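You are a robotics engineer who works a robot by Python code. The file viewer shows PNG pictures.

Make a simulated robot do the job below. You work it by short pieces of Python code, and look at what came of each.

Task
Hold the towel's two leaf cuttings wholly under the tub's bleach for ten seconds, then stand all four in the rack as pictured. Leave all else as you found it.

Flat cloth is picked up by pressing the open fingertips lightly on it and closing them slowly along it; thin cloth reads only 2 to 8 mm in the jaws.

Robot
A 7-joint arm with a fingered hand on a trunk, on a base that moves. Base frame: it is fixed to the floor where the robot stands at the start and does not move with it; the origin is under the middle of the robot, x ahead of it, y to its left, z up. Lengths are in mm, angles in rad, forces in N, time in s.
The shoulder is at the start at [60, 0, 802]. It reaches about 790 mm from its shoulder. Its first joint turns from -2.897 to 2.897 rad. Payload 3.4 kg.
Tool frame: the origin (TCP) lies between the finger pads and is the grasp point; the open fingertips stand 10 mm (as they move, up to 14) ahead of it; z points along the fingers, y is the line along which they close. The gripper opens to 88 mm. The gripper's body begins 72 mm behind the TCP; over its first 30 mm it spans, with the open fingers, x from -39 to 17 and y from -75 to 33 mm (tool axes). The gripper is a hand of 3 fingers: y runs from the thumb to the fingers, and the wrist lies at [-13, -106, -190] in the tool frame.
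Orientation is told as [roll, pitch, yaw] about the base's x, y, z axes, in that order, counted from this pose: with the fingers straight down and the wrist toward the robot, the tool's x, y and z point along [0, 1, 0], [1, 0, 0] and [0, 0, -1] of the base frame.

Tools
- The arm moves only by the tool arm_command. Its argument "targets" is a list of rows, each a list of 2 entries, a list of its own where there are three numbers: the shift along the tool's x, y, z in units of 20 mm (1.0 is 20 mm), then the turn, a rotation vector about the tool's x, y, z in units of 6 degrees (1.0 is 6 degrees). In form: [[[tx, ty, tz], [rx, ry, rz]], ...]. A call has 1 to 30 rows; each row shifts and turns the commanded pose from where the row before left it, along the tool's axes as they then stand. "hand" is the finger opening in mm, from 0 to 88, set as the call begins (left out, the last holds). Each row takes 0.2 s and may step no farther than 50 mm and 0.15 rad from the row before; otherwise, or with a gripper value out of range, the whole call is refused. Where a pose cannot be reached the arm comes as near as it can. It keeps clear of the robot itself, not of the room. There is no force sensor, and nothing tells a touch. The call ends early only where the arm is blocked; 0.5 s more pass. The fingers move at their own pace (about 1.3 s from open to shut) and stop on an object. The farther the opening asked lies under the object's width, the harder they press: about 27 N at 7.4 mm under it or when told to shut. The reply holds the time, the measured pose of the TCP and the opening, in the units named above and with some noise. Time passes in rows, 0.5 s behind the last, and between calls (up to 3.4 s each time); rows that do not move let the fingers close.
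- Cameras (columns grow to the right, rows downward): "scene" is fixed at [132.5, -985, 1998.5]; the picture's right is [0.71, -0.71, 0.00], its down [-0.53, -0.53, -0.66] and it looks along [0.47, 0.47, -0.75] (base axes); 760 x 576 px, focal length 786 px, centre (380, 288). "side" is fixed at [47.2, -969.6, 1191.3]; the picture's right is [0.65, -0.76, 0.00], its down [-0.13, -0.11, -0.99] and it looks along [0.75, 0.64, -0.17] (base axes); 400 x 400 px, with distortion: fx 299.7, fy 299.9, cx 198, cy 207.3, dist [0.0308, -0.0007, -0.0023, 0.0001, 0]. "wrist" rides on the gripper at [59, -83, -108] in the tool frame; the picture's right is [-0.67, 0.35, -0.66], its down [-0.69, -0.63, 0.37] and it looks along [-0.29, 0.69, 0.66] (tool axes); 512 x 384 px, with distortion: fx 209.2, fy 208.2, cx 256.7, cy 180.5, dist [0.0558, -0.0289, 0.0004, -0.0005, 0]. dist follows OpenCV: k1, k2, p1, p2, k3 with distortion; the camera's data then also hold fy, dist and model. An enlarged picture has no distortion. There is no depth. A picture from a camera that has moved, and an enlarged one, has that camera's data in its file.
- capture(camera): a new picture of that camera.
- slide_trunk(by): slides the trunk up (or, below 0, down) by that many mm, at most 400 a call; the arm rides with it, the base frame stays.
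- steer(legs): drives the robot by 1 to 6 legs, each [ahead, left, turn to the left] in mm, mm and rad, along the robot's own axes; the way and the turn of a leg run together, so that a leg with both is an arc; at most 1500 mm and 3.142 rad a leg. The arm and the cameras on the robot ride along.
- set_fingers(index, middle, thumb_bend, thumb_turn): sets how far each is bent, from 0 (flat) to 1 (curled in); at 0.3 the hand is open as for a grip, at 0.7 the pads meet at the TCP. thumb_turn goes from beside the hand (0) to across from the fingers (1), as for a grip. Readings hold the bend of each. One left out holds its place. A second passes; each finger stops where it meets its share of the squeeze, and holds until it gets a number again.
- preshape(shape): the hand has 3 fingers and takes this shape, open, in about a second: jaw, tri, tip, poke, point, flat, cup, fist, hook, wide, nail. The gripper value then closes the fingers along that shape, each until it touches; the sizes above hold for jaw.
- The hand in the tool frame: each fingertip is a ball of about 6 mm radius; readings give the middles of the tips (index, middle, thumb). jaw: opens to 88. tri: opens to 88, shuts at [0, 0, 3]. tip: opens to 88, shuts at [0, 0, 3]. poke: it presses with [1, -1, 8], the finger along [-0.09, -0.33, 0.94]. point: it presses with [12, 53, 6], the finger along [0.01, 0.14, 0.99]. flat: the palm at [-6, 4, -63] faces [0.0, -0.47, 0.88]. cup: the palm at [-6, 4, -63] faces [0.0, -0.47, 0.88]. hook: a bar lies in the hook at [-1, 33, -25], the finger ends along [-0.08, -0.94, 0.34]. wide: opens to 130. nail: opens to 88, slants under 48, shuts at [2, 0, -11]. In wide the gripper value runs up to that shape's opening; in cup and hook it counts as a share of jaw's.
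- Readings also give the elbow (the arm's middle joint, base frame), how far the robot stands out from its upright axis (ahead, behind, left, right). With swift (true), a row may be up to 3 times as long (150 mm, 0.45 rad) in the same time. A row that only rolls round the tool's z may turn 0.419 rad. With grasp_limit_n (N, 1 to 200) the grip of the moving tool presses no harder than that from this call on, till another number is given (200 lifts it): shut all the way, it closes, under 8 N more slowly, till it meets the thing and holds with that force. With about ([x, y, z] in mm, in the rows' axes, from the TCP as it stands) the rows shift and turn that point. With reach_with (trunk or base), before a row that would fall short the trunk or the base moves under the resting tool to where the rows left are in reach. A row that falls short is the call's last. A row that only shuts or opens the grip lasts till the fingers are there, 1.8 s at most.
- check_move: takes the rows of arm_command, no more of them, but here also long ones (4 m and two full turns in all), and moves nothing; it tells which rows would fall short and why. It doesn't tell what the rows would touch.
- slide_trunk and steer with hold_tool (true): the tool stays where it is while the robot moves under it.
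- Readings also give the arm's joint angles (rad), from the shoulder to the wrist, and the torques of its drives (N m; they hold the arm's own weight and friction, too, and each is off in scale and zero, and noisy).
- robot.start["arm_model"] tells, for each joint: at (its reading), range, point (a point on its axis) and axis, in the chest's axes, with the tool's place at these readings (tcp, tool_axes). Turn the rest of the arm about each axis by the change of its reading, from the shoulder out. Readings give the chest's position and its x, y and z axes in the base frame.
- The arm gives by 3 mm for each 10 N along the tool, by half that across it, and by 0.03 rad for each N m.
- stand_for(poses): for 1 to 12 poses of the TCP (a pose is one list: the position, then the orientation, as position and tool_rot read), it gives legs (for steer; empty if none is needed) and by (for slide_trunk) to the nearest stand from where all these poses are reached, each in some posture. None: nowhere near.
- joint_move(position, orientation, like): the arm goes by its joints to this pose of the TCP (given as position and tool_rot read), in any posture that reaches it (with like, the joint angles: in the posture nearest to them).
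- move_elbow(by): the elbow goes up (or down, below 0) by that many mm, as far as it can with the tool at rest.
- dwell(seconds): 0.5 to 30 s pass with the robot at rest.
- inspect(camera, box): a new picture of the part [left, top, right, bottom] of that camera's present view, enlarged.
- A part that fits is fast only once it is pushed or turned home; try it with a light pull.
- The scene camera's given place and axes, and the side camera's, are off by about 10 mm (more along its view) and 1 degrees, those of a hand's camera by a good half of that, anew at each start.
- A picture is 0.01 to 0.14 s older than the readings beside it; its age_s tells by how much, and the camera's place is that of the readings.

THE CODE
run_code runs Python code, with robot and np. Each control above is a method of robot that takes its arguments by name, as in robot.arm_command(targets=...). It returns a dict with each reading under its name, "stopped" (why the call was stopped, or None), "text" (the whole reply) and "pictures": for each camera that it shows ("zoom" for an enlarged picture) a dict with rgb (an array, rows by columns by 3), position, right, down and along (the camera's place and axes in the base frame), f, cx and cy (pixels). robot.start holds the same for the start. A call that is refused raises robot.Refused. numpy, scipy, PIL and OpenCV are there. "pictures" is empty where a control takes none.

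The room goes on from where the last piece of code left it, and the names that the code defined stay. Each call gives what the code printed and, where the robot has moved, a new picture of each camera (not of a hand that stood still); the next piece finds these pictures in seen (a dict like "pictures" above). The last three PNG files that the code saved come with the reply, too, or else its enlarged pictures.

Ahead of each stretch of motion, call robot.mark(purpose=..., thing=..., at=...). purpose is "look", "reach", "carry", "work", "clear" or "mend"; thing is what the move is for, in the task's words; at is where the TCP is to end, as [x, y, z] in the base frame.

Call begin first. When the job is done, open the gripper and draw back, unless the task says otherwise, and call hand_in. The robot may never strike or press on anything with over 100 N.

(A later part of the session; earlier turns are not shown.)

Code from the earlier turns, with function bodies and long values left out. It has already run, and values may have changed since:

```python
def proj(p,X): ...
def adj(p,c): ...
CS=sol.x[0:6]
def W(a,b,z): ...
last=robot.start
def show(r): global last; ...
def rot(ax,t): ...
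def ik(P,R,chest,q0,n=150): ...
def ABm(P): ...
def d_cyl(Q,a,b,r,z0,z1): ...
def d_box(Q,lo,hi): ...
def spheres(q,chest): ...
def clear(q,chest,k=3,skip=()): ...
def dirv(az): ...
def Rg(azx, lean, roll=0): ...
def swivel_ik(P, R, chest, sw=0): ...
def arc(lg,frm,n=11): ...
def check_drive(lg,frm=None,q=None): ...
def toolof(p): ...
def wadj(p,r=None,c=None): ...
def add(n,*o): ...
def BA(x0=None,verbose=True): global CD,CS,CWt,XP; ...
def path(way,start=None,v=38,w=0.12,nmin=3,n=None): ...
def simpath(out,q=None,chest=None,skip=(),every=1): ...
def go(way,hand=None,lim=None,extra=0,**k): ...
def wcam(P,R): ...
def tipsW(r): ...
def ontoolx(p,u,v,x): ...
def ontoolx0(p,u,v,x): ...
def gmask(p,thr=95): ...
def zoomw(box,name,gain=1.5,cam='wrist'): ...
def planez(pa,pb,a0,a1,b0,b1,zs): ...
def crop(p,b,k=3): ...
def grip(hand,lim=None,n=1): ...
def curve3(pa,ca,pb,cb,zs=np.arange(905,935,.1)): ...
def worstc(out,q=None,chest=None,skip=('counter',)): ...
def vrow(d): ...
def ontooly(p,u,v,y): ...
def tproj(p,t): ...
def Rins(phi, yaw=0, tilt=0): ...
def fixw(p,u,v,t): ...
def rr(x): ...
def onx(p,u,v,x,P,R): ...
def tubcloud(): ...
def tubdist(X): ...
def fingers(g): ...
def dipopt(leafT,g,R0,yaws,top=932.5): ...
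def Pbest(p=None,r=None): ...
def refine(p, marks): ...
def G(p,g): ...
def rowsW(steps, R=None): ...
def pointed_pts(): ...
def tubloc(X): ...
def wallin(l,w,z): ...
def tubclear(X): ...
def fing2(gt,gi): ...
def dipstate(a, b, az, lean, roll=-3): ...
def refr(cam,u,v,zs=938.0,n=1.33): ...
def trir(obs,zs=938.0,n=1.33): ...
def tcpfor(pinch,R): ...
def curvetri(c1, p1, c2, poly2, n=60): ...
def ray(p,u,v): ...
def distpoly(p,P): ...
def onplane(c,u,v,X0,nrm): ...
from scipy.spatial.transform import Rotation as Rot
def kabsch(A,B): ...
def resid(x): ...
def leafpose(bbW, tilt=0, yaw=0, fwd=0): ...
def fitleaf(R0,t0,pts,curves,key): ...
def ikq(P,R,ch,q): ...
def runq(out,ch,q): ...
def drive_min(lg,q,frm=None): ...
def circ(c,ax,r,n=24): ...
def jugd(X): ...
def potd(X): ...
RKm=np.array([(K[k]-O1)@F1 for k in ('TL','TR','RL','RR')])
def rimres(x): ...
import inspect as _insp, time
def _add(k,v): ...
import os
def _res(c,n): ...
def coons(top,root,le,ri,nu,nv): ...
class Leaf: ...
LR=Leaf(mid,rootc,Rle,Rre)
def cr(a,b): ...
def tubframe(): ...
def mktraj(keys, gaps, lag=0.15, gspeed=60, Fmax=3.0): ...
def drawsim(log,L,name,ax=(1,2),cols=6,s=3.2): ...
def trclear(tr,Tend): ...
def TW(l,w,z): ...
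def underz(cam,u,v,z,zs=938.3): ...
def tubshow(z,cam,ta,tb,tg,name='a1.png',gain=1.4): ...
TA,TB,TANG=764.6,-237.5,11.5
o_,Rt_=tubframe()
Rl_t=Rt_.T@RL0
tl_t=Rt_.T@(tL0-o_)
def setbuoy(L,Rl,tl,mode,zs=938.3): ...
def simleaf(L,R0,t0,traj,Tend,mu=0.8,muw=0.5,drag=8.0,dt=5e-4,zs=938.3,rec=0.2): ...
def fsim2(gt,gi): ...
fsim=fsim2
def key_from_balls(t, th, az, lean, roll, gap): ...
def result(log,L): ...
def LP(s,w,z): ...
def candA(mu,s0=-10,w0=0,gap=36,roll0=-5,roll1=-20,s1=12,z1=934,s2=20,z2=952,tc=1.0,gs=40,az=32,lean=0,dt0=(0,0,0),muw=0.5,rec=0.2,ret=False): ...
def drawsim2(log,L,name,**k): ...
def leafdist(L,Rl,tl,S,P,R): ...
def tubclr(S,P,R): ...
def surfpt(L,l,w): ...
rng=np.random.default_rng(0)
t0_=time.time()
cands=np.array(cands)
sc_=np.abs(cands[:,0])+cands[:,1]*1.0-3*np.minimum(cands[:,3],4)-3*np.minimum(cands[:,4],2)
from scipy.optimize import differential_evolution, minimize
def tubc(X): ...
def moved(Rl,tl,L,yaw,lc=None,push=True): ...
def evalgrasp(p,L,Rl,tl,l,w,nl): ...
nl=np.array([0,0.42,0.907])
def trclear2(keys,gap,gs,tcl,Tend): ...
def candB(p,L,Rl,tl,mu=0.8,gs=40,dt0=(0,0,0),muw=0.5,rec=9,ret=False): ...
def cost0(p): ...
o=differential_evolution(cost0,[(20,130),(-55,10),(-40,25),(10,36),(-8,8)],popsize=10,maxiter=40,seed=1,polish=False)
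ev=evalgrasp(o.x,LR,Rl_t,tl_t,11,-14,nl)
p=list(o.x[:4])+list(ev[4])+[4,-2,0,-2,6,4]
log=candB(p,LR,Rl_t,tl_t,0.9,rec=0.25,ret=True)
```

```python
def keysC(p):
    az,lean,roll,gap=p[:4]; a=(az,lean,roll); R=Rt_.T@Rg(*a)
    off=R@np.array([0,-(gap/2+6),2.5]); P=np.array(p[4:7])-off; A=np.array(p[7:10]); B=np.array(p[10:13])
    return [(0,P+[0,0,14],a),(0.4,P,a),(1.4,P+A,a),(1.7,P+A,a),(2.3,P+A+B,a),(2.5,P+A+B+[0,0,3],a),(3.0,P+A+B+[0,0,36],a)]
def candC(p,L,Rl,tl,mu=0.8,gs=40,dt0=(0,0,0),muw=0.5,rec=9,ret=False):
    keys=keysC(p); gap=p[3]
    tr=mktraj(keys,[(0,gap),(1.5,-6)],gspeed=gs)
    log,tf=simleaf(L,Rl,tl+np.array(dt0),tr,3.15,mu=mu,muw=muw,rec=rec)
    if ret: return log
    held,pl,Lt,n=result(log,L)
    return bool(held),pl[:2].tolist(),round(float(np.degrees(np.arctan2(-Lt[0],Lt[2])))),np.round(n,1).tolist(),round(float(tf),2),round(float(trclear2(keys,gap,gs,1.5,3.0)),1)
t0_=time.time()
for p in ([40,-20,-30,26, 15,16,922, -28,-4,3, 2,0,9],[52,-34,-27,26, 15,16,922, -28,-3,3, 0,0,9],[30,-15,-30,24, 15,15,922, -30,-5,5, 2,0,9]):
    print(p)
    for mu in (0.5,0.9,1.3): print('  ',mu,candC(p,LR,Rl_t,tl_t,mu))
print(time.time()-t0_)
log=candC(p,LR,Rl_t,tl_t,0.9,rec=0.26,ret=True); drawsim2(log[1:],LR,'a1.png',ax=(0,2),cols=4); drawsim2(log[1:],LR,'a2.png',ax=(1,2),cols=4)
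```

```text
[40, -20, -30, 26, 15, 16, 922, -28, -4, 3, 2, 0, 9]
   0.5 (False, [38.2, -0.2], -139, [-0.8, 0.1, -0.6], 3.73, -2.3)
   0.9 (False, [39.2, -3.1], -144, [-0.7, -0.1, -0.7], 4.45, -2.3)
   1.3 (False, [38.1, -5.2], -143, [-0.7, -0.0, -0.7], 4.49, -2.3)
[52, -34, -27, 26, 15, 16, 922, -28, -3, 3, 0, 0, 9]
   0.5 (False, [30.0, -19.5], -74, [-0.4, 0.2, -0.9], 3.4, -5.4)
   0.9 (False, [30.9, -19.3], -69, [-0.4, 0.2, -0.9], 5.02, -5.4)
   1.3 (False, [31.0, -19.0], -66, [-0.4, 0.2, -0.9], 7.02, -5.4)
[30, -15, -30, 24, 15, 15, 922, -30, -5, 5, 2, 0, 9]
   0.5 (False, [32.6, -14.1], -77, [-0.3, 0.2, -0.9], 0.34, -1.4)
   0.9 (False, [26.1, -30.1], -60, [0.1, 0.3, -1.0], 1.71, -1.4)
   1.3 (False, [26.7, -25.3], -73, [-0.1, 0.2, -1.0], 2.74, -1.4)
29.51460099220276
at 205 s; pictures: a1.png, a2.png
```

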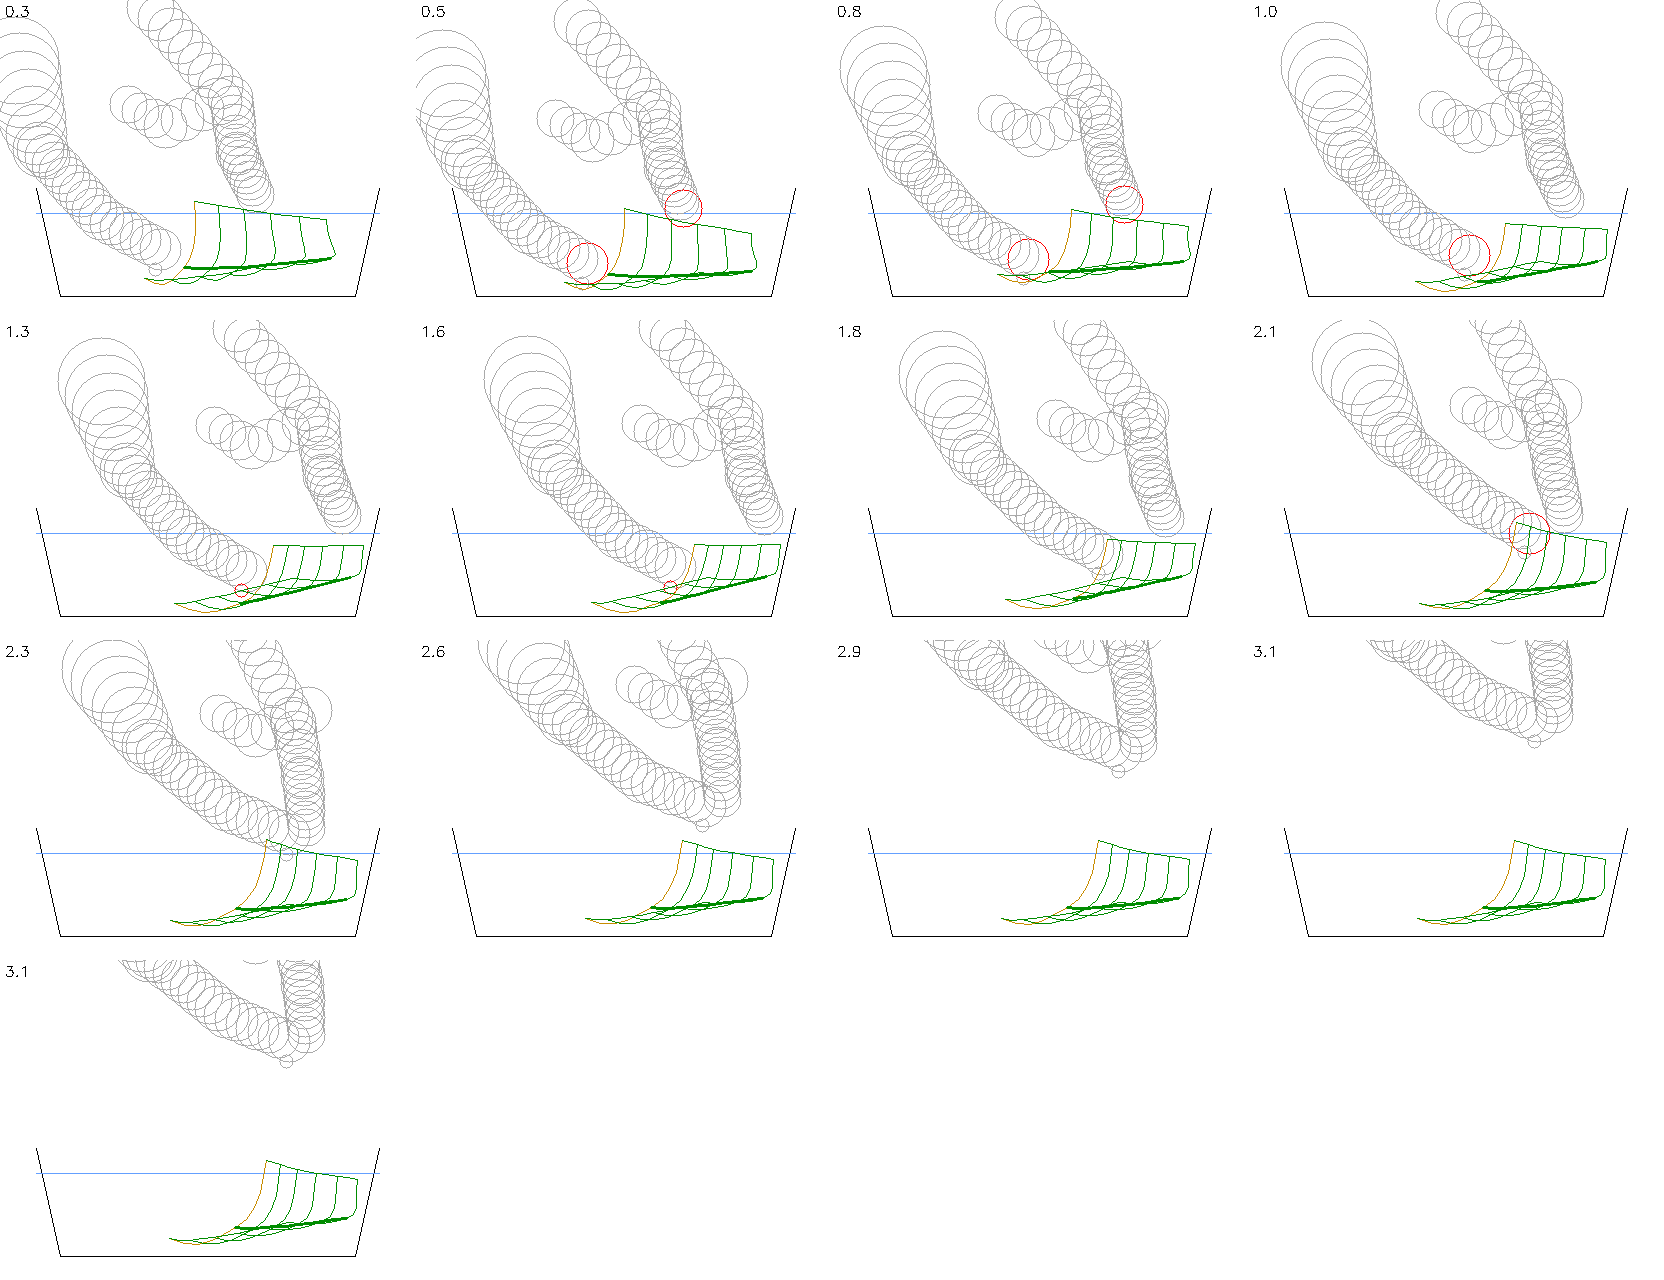

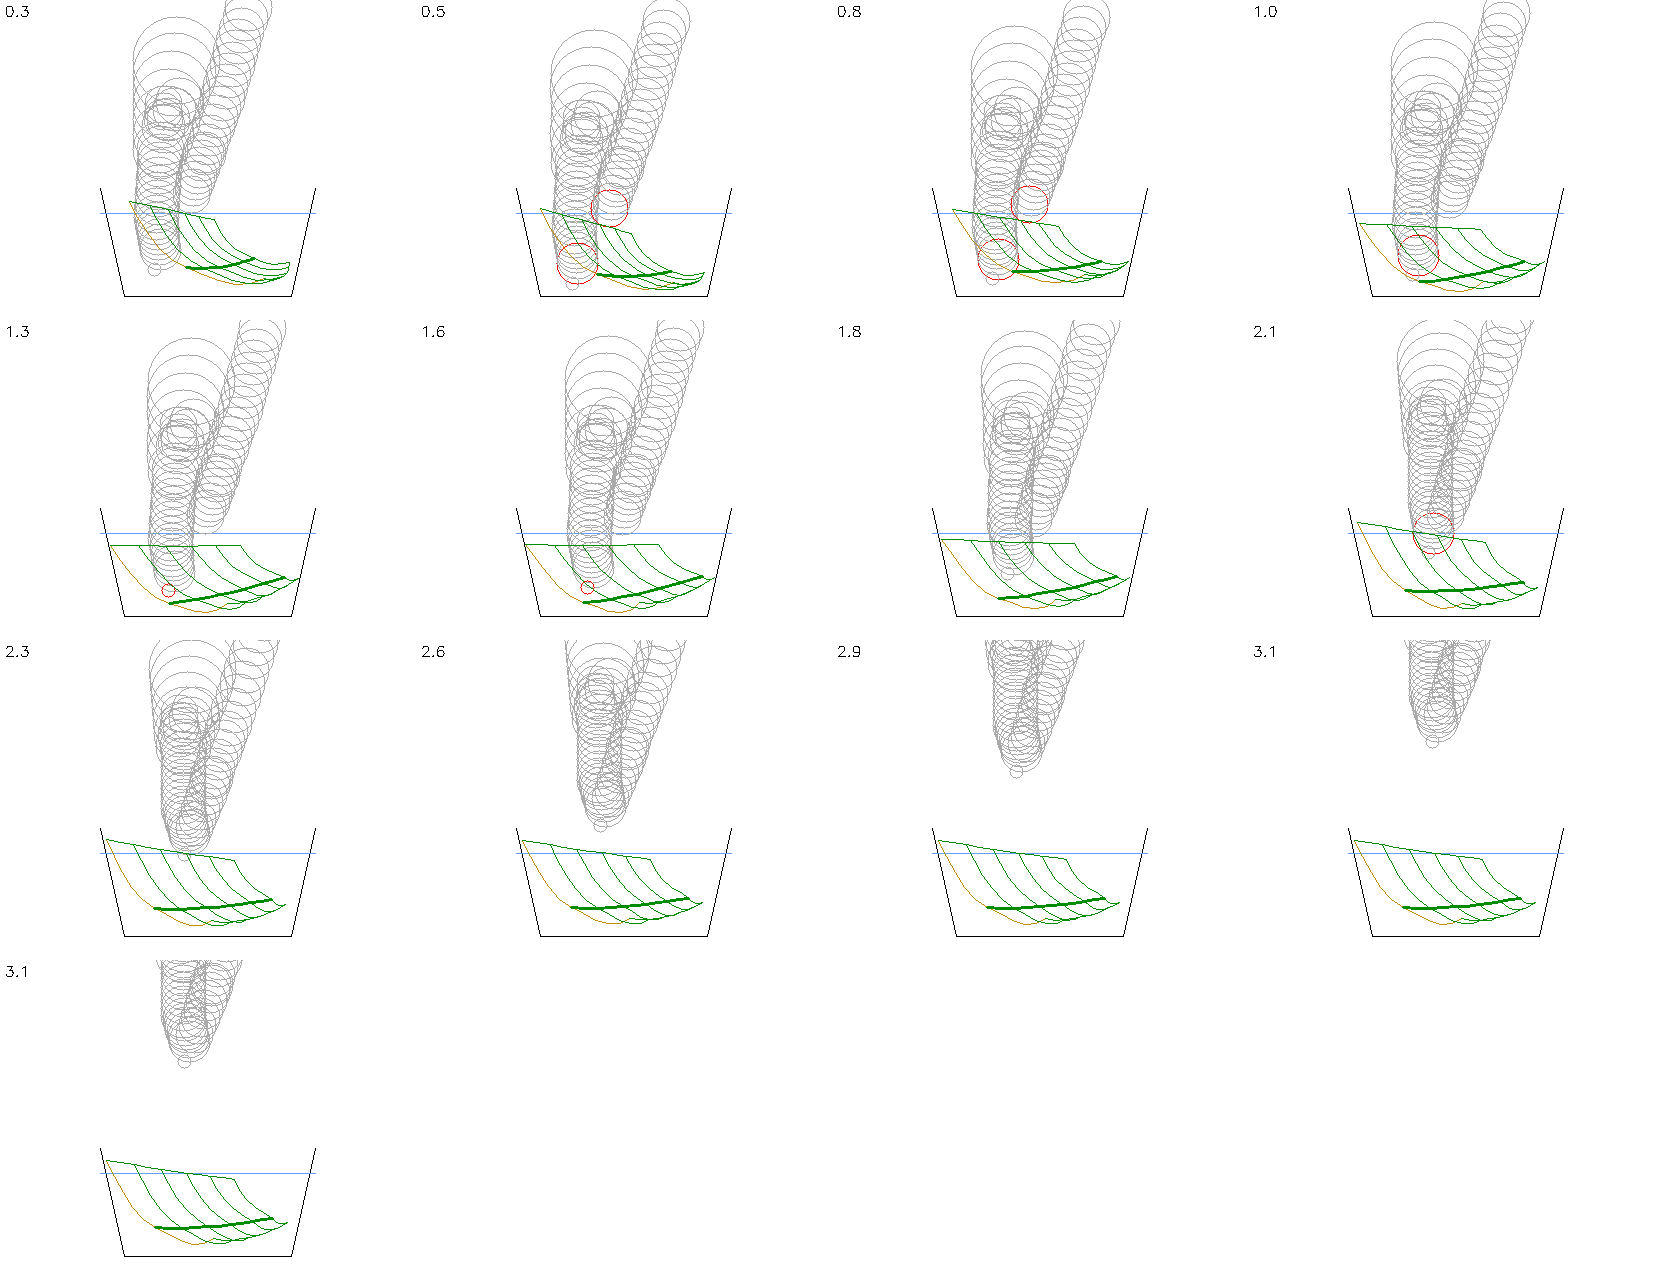

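```python
def centred(Rl,tl,L,yaw,lc):
    R2,t2=moved(Rl,tl,L,yaw,lc,push=False)
    X=L.V@R2.T+t2; sl=np.clip((X[:,2]-912.5)/33.5,0,1)*7.5
    a=(X[:,1]+26+sl).min(); b=(26+sl-X[:,1]).min(); t2[1]+=(b-a)/2
    return R2,t2,(a+b)/2
for yaw in (-30,-45,-60,-75,-90,-105):
    R2,t2,slack=centred(Rl_t,tl_t,LR,yaw,-12)
    print('yaw',yaw,'slack',round(slack,1),np.round(RKm@R2.T+t2,0).tolist())
    for (l,w) in ((12,-13),):
        def cost(p):
            c,d,beta,an,P=evalgrasp(p,LR,R2,t2,l,w,nl)
            return -min(c,d+1.5,5)+0.3*max(abs(beta)-50,0)+0.25*max(an-35,0)+0.004*an
        o=differential_evolution(cost,[(-10,130),(-55,10),(-35,25),(10,30),(-6,6)],popsize=10,maxiter=35,seed=1,polish=False)
        print('   ',np.round(o.x,1),[np.round(v,1).tolist() for v in evalgrasp(o.x,LR,R2,t2,l,w,nl)])
```

```text
yaw -30 slack 7.7 [[8.0, -19.0, 918.0], [15.0, 25.0, 942.0], [-33.0, -5.0, 923.0], [-34.0, 23.0, 936.0]]
    [ 60.9 -40.5 -23.   14.7  -5.6] [-2.4, -3.9, 35.3, 35.1, [-2.2, 12.4, 932.6]]
yaw -45 slack 3.5 [[-0.0, -24.0, 918.0], [19.0, 17.0, 942.0], [-36.0, 1.0, 923.0], [-29.0, 28.0, 936.0]]
    [ 44.8 -27.4 -23.7  24.9  -6. ] [1.9, 0.4, 47.6, 35.3, [-1.9, 10.1, 933.1]]
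yaw -60 slack 0.3 [[-9.0, -27.0, 918.0], [20.0, 8.0, 942.0], [-37.0, 7.0, 923.0], [-23.0, 30.0, 936.0]]
    [ 42.9 -34.  -14.6  29.2  -5.8] [5.1, 3.5, 49.9, 34.6, [-1.3, 4.9, 932.2]]
yaw -75 slack -1.5 [[-17.0, -29.0, 918.0], [19.0, -3.0, 942.0], [-36.0, 11.0, 923.0], [-17.0, 30.0, 936.0]]
    [ 31.9 -36.3 -14.   27.6  -5.4] [5.3, 3.9, 49.8, 33.3, [-1.6, -0.2, 932.0]]
yaw -90 slack -1.8 [[-26.0, -29.0, 918.0], [16.0, -13.0, 942.0], [-33.0, 14.0, 923.0], [-10.0, 28.0, 936.0]]
    [ 16.8 -36.3 -12.4  25.9  -4.8] [5.0, 3.5, 50.0, 34.7, [-2.7, -5.5, 931.7]]
yaw -105 slack 0.1 [[-33.0, -27.0, 918.0], [11.0, -23.0, 942.0], [-30.0, 16.0, 923.0], [-3.0, 24.0, 936.0]]
    [ 13.2 -26.7  -9.1  28.5  -5.7] [5.0, 4.8, 65.3, 34.6, [-5.7, -10.9, 931.8]]
at 205 s; pictures: none, as the robot has not moved
```

```python
def runkeys(keys,gaps,L,Rl,tl,mu=0.8,gs=40,dt0=(0,0,0),muw=0.5,rec=9,ret=False):
    tr=mktraj(keys,gaps,gspeed=gs); Te=keys[-1][0]+0.15
    log,tf=simleaf(L,Rl,tl+np.array(dt0),tr,Te,mu=mu,muw=muw,rec=rec)
    if ret: return log
    held,pl,Lt,n=result(log,L)
    tr=mktraj(keys,[(t,max(g,4)) for t,g in gaps],gspeed=gs); st={}; m=99
    for t in np.arange(0,Te,0.04):
        C,rad=tr(t,st); m=min(m,(tubc(C)-rad).min())
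    return bool(held),pl[:2].tolist(),round(float(np.degrees(np.arctan2(-Lt[0],Lt[2])))),np.round(n,1).tolist(),round(float(tf),2),round(float(m),1)
A_=np.array
keys=[(0,A_([-12,6,950.]),(120,-8,10)),(0.6,A_([-12,5,932.]),(120,-8,10)),(0.8,A_([-12,5,932.]),(120,-8,10)),(1.8,A_([-11,-4,934.]),(115,-15,4)),(3.0,A_([-5,-3,937.]),(110,-50,0)),(3.6,A_([-5,-3,938.]),(110,-50,0)),(4.2,A_([-5,-3,975.]),(110,-50,0))]
gaps=[(0,17),(0.8,10),(3.1,-6)]
for mu in (0.5,0.9,1.3): print(mu,runkeys(keys,gaps,LR,Rl_t,tl_t,mu))
log=runkeys(keys,gaps,LR,Rl_t,tl_t,0.9,rec=0.36,ret=True); drawsim2(log[1:13],LR,'a1.png',ax=(0,2),cols=4); drawsim2(log[1:13],LR,'a2.png',ax=(1,2),cols=4)
```

```text
0.5 (True, [22.9, -9.2], 44, [-0.4, 0.9, -0.3], 0.06, 1.6)
0.9 (True, [23.3, -9.6], 42, [-0.4, 0.8, -0.3], 0.16, 1.6)
1.3 (True, [21.3, -13.4], 31, [-0.6, 0.8, -0.2], 2.3, 1.6)
at 205 s; pictures: a1.png, a2.png
```

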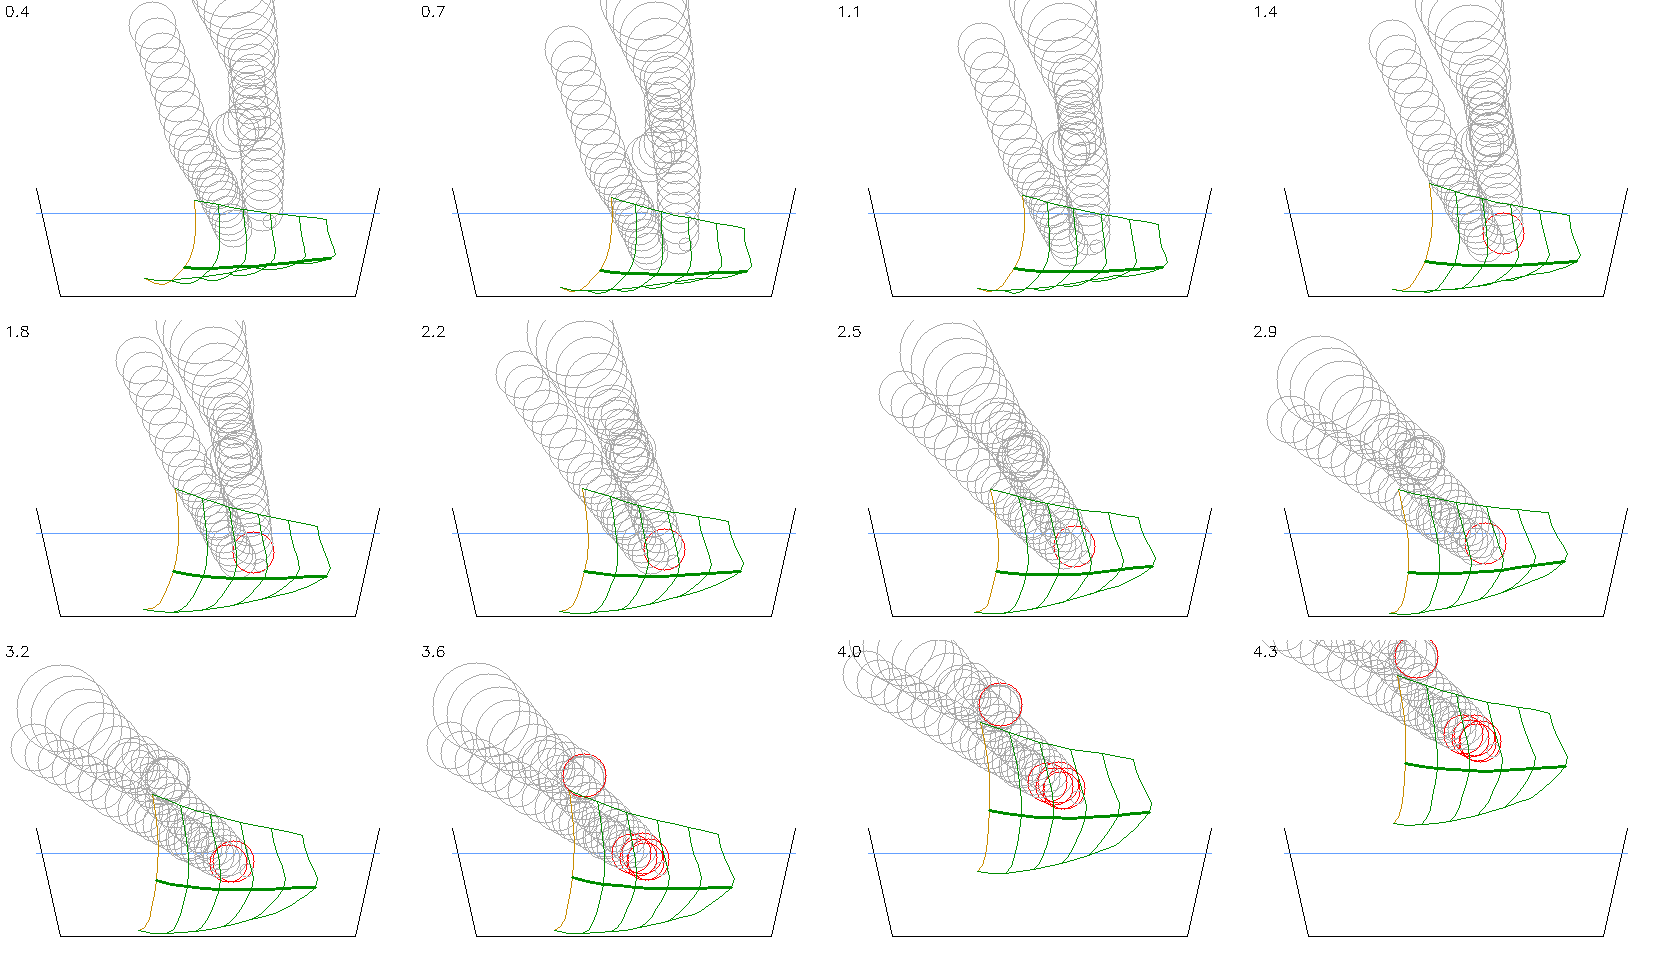

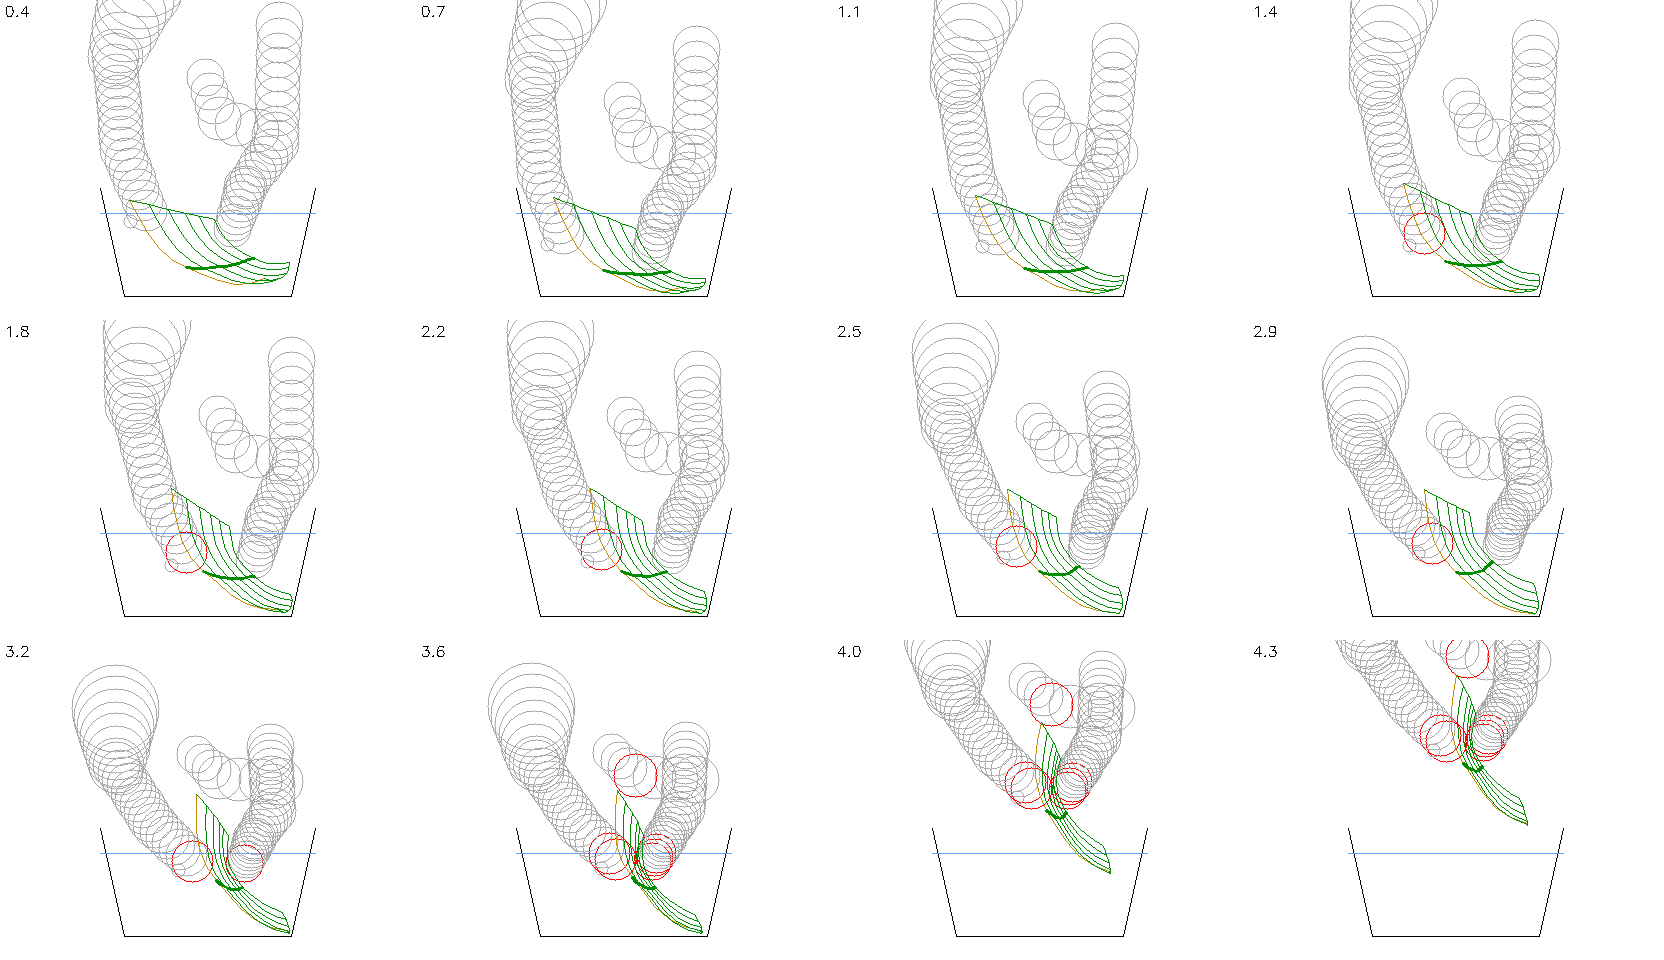

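```python
def keysD(l0,w0,zb=933,wp=-3,dl=6,gap=17,az0=118,az1=112,lean1=-50,zp=938):
    keys=[(0,A_([l0,w0+1.5,950.]),(az0,-5,12)),(0.6,A_([l0,w0,zb]),(az0,-5,12)),(0.8,A_([l0,w0,zb]),(az0,-5,12)),(1.6,A_([l0+2,wp,zb+1]),(az0-2,-15,5)),(2.8,A_([l0+dl,wp,zp-1]),(az1,lean1,0)),(3.4,A_([l0+dl,wp,zp+1]),(az1,lean1,0)),(3.9,A_([l0+dl,wp,975.]),(az1,lean1,0))]
    return keys,[(0,gap),(0.8,11),(2.9,-6)]
t0_=time.time()
for args in ((-7,7),(-3,7.5)):
    keys,gaps=keysD(*args); print(args)
    for mu,d in ((0.5,(0,0,0)),(0.9,(0,2,0)),(1.2,(2,-2,0)),(0.9,(-2,3,0))): print('  ',mu,d,runkeys(keys,gaps,LR,Rl_t,tl_t,mu,dt0=d))
print(time.time()-t0_)
```

```text
(-7, 7)
   0.5 (0, 0, 0) (True, [18.2, -9.8], 46, [-0.4, 0.9, -0.3], 0.2, 0.9)
   0.9 (0, 2, 0) (True, [18.3, -10.4], 45, [-0.4, 0.9, -0.3], 0.4, 0.9)
   1.2 (2, -2, 0) (True, [19.9, -13.0], 34, [-0.6, 0.8, -0.3], 1.75, 0.9)
   0.9 (-2, 3, 0) (False, [17.0, -16.2], 44, [-0.6, 0.4, -0.7], 4.52, 0.9)
(-3, 7.5)
   0.5 (0, 0, 0) (True, [13.3, -9.6], 33, [-0.4, 0.9, -0.1], 0.22, 0.4)
   0.9 (0, 2, 0) (False, [15.3, -15.7], 44, [-0.6, 0.4, -0.7], 1.34, 0.4)
   1.2 (2, -2, 0) (True, [17.2, -10.6], 37, [-0.5, 0.8, -0.3], 1.15, 0.4)
   0.9 (-2, 3, 0) (False, [10.2, -11.0], 44, [-0.6, 0.3, -0.7], 0.06, 0.4)
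60.06507158279419
at 205 s; pictures: none, as the robot has not moved
```

```python
def keysE(l0=-15,w0=5.5,l1=-6,w1=5.5,wp=-3,l2=0,gap=17,az0=118,az1=112,lean1=-50,zp=938):
    keys=[(0,A_([l0,w0+1,950.]),(az0,-5,12)),(0.4,A_([l0,w0,936]),(az0,-5,12)),(0.8,A_([l1,w1,933]),(az0,-5,12)),(1.0,A_([l1,w1,933]),(az0,-5,12)),(1.8,A_([l1+2,wp,934.5]),(az0-2,-15,5)),(3.0,A_([l2,wp,zp-1]),(az1,lean1,0)),(3.6,A_([l2,wp,zp+2]),(az1,lean1,0)),(4.1,A_([l2,wp,975.]),(az1,lean1,0))]
    return keys,[(0,gap),(1.0,11),(3.1,-6)]
keys,gaps=keysE()
for mu,d in ((0.5,(0,0,0)),(0.9,(0,2,0)),(1.2,(2,-2,0)),(0.9,(-2,3,0)),(0.9,(0,0,0))): print('  ',mu,d,runkeys(keys,gaps,LR,Rl_t,tl_t,mu,dt0=d))
way=[(TW(-14,6,962),Rg(118,-5,12))]+[(TW(*k[1]),Rg(*k[2])) for k in keys]
rows,out=path(way,w=0.135); print(len(rows),worstc(out,skip=('counter','tub')), worstc(out,skip=('tub','scoop')))
```

```text
0.5 (0, 0, 0) (True, [18.0, -10.5], 45, [-0.4, 0.9, -0.3], 0.27, 2.2)
   0.9 (0, 2, 0) (True, [18.7, -10.4], 45, [-0.4, 0.9, -0.3], 0.45, 2.2)
   1.2 (2, -2, 0) (True, [20.9, -14.8], 32, [-0.6, 0.7, -0.2], 3.09, 2.2)
   0.9 (-2, 3, 0) (True, [17.6, -11.0], 40, [-0.5, 0.8, -0.3], 0.39, 2.2)
   0.9 (0, 0, 0) (True, [18.4, -10.7], 44, [-0.4, 0.8, -0.3], 0.37, 2.2)
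22 ((3, 'scoop', 19), np.float64(0.1), array([ 2.1, -0.4,  2.3,  2.2,  1.2, -0.3, -1.7])) ((31, 'counter', 19), np.float64(0.1), array([ 2.1, -0.4,  2.3,  2.2,  1.2, -0.3, -1.7]))
at 205 s; pictures: none, as the robot has not moved
```

```python
way=[(TW(-15,6.5,958),Rg(118,-5,12))]
rows,out=path(way,w=0.14); print(len(rows),worstc(out,skip=('counter','tub')))
robot.mark(purpose='reach',thing='rooted cutting afloat, to take it out',at=[float(x) for x in TW(-6,5.5,933)])
r=go(way,hand=17,w=0.14); print(np.round(tubloc(tipsW(r)),1))
z1=zoomw([268,190,304,222],'z1.png',1.6,cam='scene'); z2=zoomw([180,150,290,280],'z2.png',1.6); z3=zoomw([115,205,150,235],'z3.png',1.6,cam='side')
```

```text
13 ((59, 'scoop', 22), np.float64(0.1), array([ 2.6, -0.5,  2.4,  1.7,  0.8,  0.8, -1.2]))
{'t': 207.7, 'stopped': None, 'position': [801.3, -9.7, 958.9], 'tool_rot': [-0.08, 0.208, 0.801], 'finger_gap': 15.7, 'joint angles': [2.477, -0.613, 2.115, 1.737, 1.023, 0.897, -1.337], 'robot x, y, heading': [289.1, -132.2, 0.281], 'stands out': [574.0, 279.0, 276.0, 275.0], 'trunk travel left (down, up)': [-545.0, 45.0]} ab [ 760.4 -252.9  958.9] elbow [ 447.2 -137.  1274.5]
miss [-0.8  0.6  0.9] [0.3 0.2 0.1] tips [[0.0, 13.9, 3.3], [-7.7, -3.7, -40.3], [-0.6, -14.5, 3.2]] [0.61, 0.93, 0.63, 1.0]
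[[-10.8  -5.3 952.8]
 [-17.1   1.3 999.6]
 [-19.3  21.1 958.8]]
at 208 s; pictures: scene, wrist, side, z1.png, z2.png, z3.png
```

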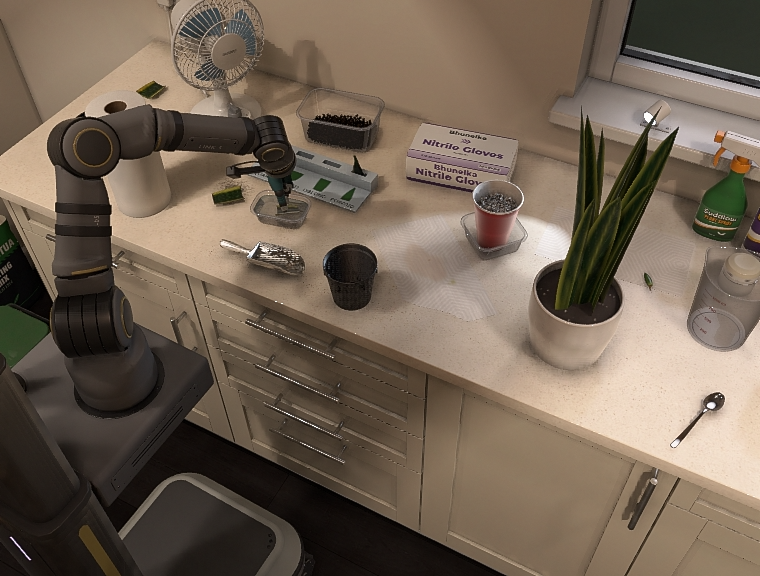

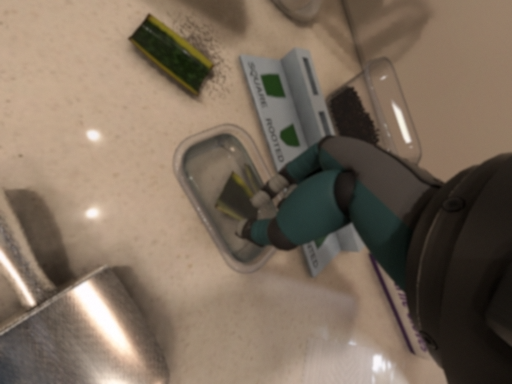

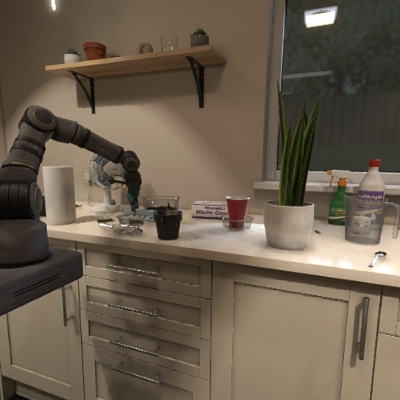

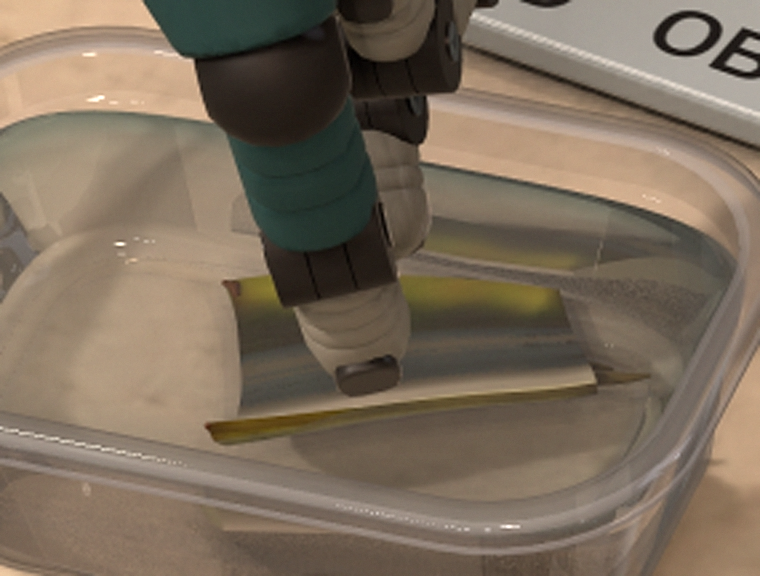

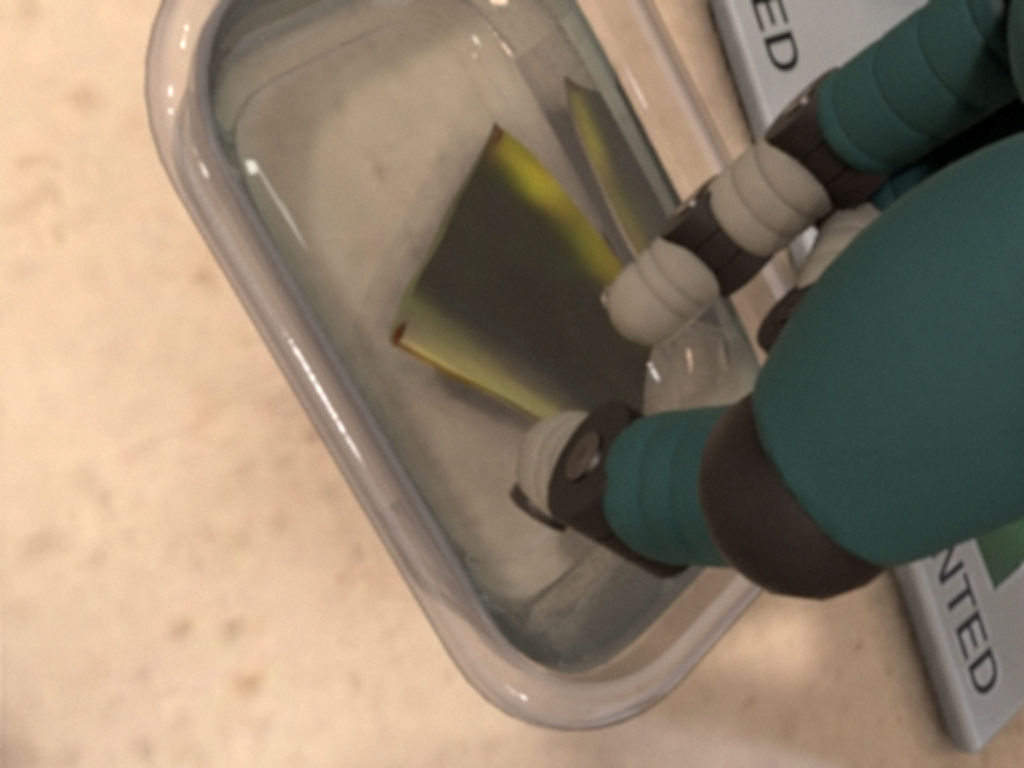

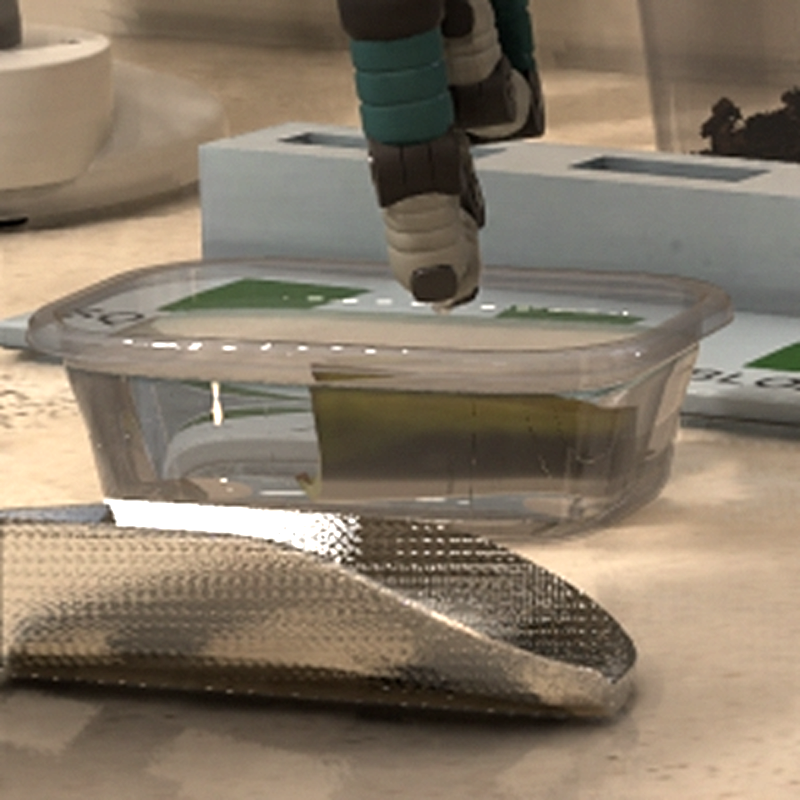

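```python
cw=wadj(z2); cs=adj(z1,CS)
Xs={}
for k,(us,uw) in {'TL':((222,283),(496,123)),'TR':((205,427),(392,342))}.items():
    X,e=trir([(cs,*us),(cw,*uw)],zs=938.3); Xs[k]=W(*X); print(k,np.round(tubloc(Xs[k]),1),e)
RRp=underz(cs,596,385,935); RLp=underz(cs,560,290,923); print(tubloc(RRp),tubloc(RLp))
Xc=np.array([Xs['TL'],Xs['TR'],RLp,RRp]); RL0,tL0=kabsch(RKm,Xc); print(np.round(RKm@RL0.T+tL0-Xc,1))
Rl_t=Rt_.T@RL0; tl_t=Rt_.T@(tL0-o_); print(np.round(Rl_t,2).tolist(),np.round(tl_t,1))
tubshow(z2,cw,TA,TB,TANG,'a2.png')
for X in tipsW(last): print(proj(cs,X),proj(cw,X))
```

```text
TL [[ 19.  -18.6 917. ]] [0.2, 0.2]
TR [[  3.1  23.3 943.7]] [0.2, 0.2]
[[-38.6  -2.5 935. ]] [[-24.7 -25.1 923. ]]
[[ 0.  -0.4  0.7]
 [-0.1  0.1 -0.5]
 [ 0.2  0.3 -1.1]
 [-0.2  0.1  0.9]]
[[-0.94, 0.29, 0.17], [-0.34, -0.87, -0.36], [0.05, -0.39, 0.92]] [  7.3   3.3 918.1]
[383.  230.7] [639.2 312.6]
[373.4 -12.9] [899.7 357.3]
[365.8 345.9] [560.6 481. ]
at 208 s; pictures: a2.png
```

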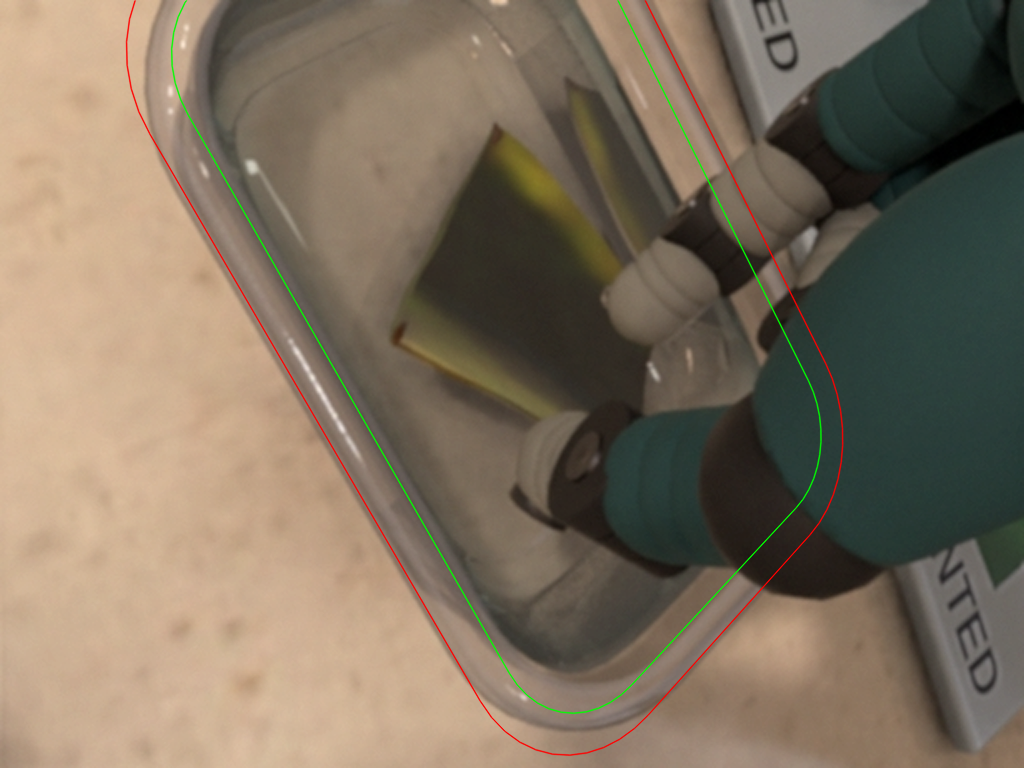

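```python
Ra=Rg(118,-5,12)
rows1,out1=path([(TW(-15,5.5,937),Ra),(TW(-7,5.2,933.5),Ra)],v=7)
print(len(rows1),[np.round(tubloc(p)[0],1).tolist() for p,_ in out1])
r=robot.arm_command(targets=rows1); show(r); print(np.round(tubloc(tipsW(r)),1))
zA=zoomw([180,150,290,280],'z2.png',1.6)
robot.mark(purpose='work',thing='tip the rooted cutting onto its edge in the tub',at=[float(x) for x in TW(-1,-3,937)])
rows2,out2=path([(TW(-5,-3,934.5),Rg(116,-15,5))],v=2.6)
rows3,out3=path([(TW(-1,-3,937),Rg(112,-49,2))],start=out2[-1],w=0.11)
print(len(rows2),len(rows3))
r=robot.arm_command(targets=rows2+rows3,hand=11); show(r); print(np.round(tubloc(tipsW(r)),1))
z1=zoomw([262,186,304,222],'z1.png',1.6,cam='scene'); z2=zoomw([185,140,295,270],'z2.png',1.6); z3=zoomw([115,205,150,235],'z3.png',1.6,cam='side')
```

```text
6 [[-14.5, 6.5, 954.3], [-14.9, 5.8, 947.0], [-15.0, 5.5, 941.3], [-15.0, 5.5, 937.1], [-10.4, 5.3, 934.3], [-7.0, 5.2, 933.5]]
{'t': 209.4, 'stopped': None, 'position': [800.5, -0.1, 934.3], 'tool_rot': [-0.088, 0.211, 0.797], 'finger_gap': 15.7, 'joint angles': [2.457, -0.672, 2.117, 1.765, 1.112, 0.859, -1.389], 'robot x, y, heading': [289.1, -132.2, 0.281], 'stands out': [575.0, 279.0, 276.0, 275.0], 'trunk travel left (down, up)': [-545.0, 45.0]} ab [ 762.6 -243.5  934.3] elbow [ 457.2 -128.9 1265.2]
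[[ -2.1  -9.3 928.2]
 [ -8.   -2.7 975. ]
 [-10.5  17.2 934.3]]
4 7
{'t': 212.4, 'stopped': None, 'position': [802.8, 5.7, 937.0], 'tool_rot': [-0.855, 0.038, 0.699], 'finger_gap': 11.4, 'joint angles': [1.78, -0.997, 1.796, 2.166, 2.248, 0.243, -2.325], 'robot x, y, heading': [289.1, -132.2, 0.281], 'stands out': [560.0, 279.0, 290.0, 275.0], 'trunk travel left (down, up)': [-545.0, 45.0]} ab [ 766.5 -238.6  937. ] elbow [ 381.7   -1.4 1206.8]
[[ -1.5 -11.9 933.9]
 [ 24.3   6.  969.2]
 [ -4.8   9.1 935.8]]
at 213 s; pictures: scene, wrist, side, z1.png, z2.png, z3.png
```

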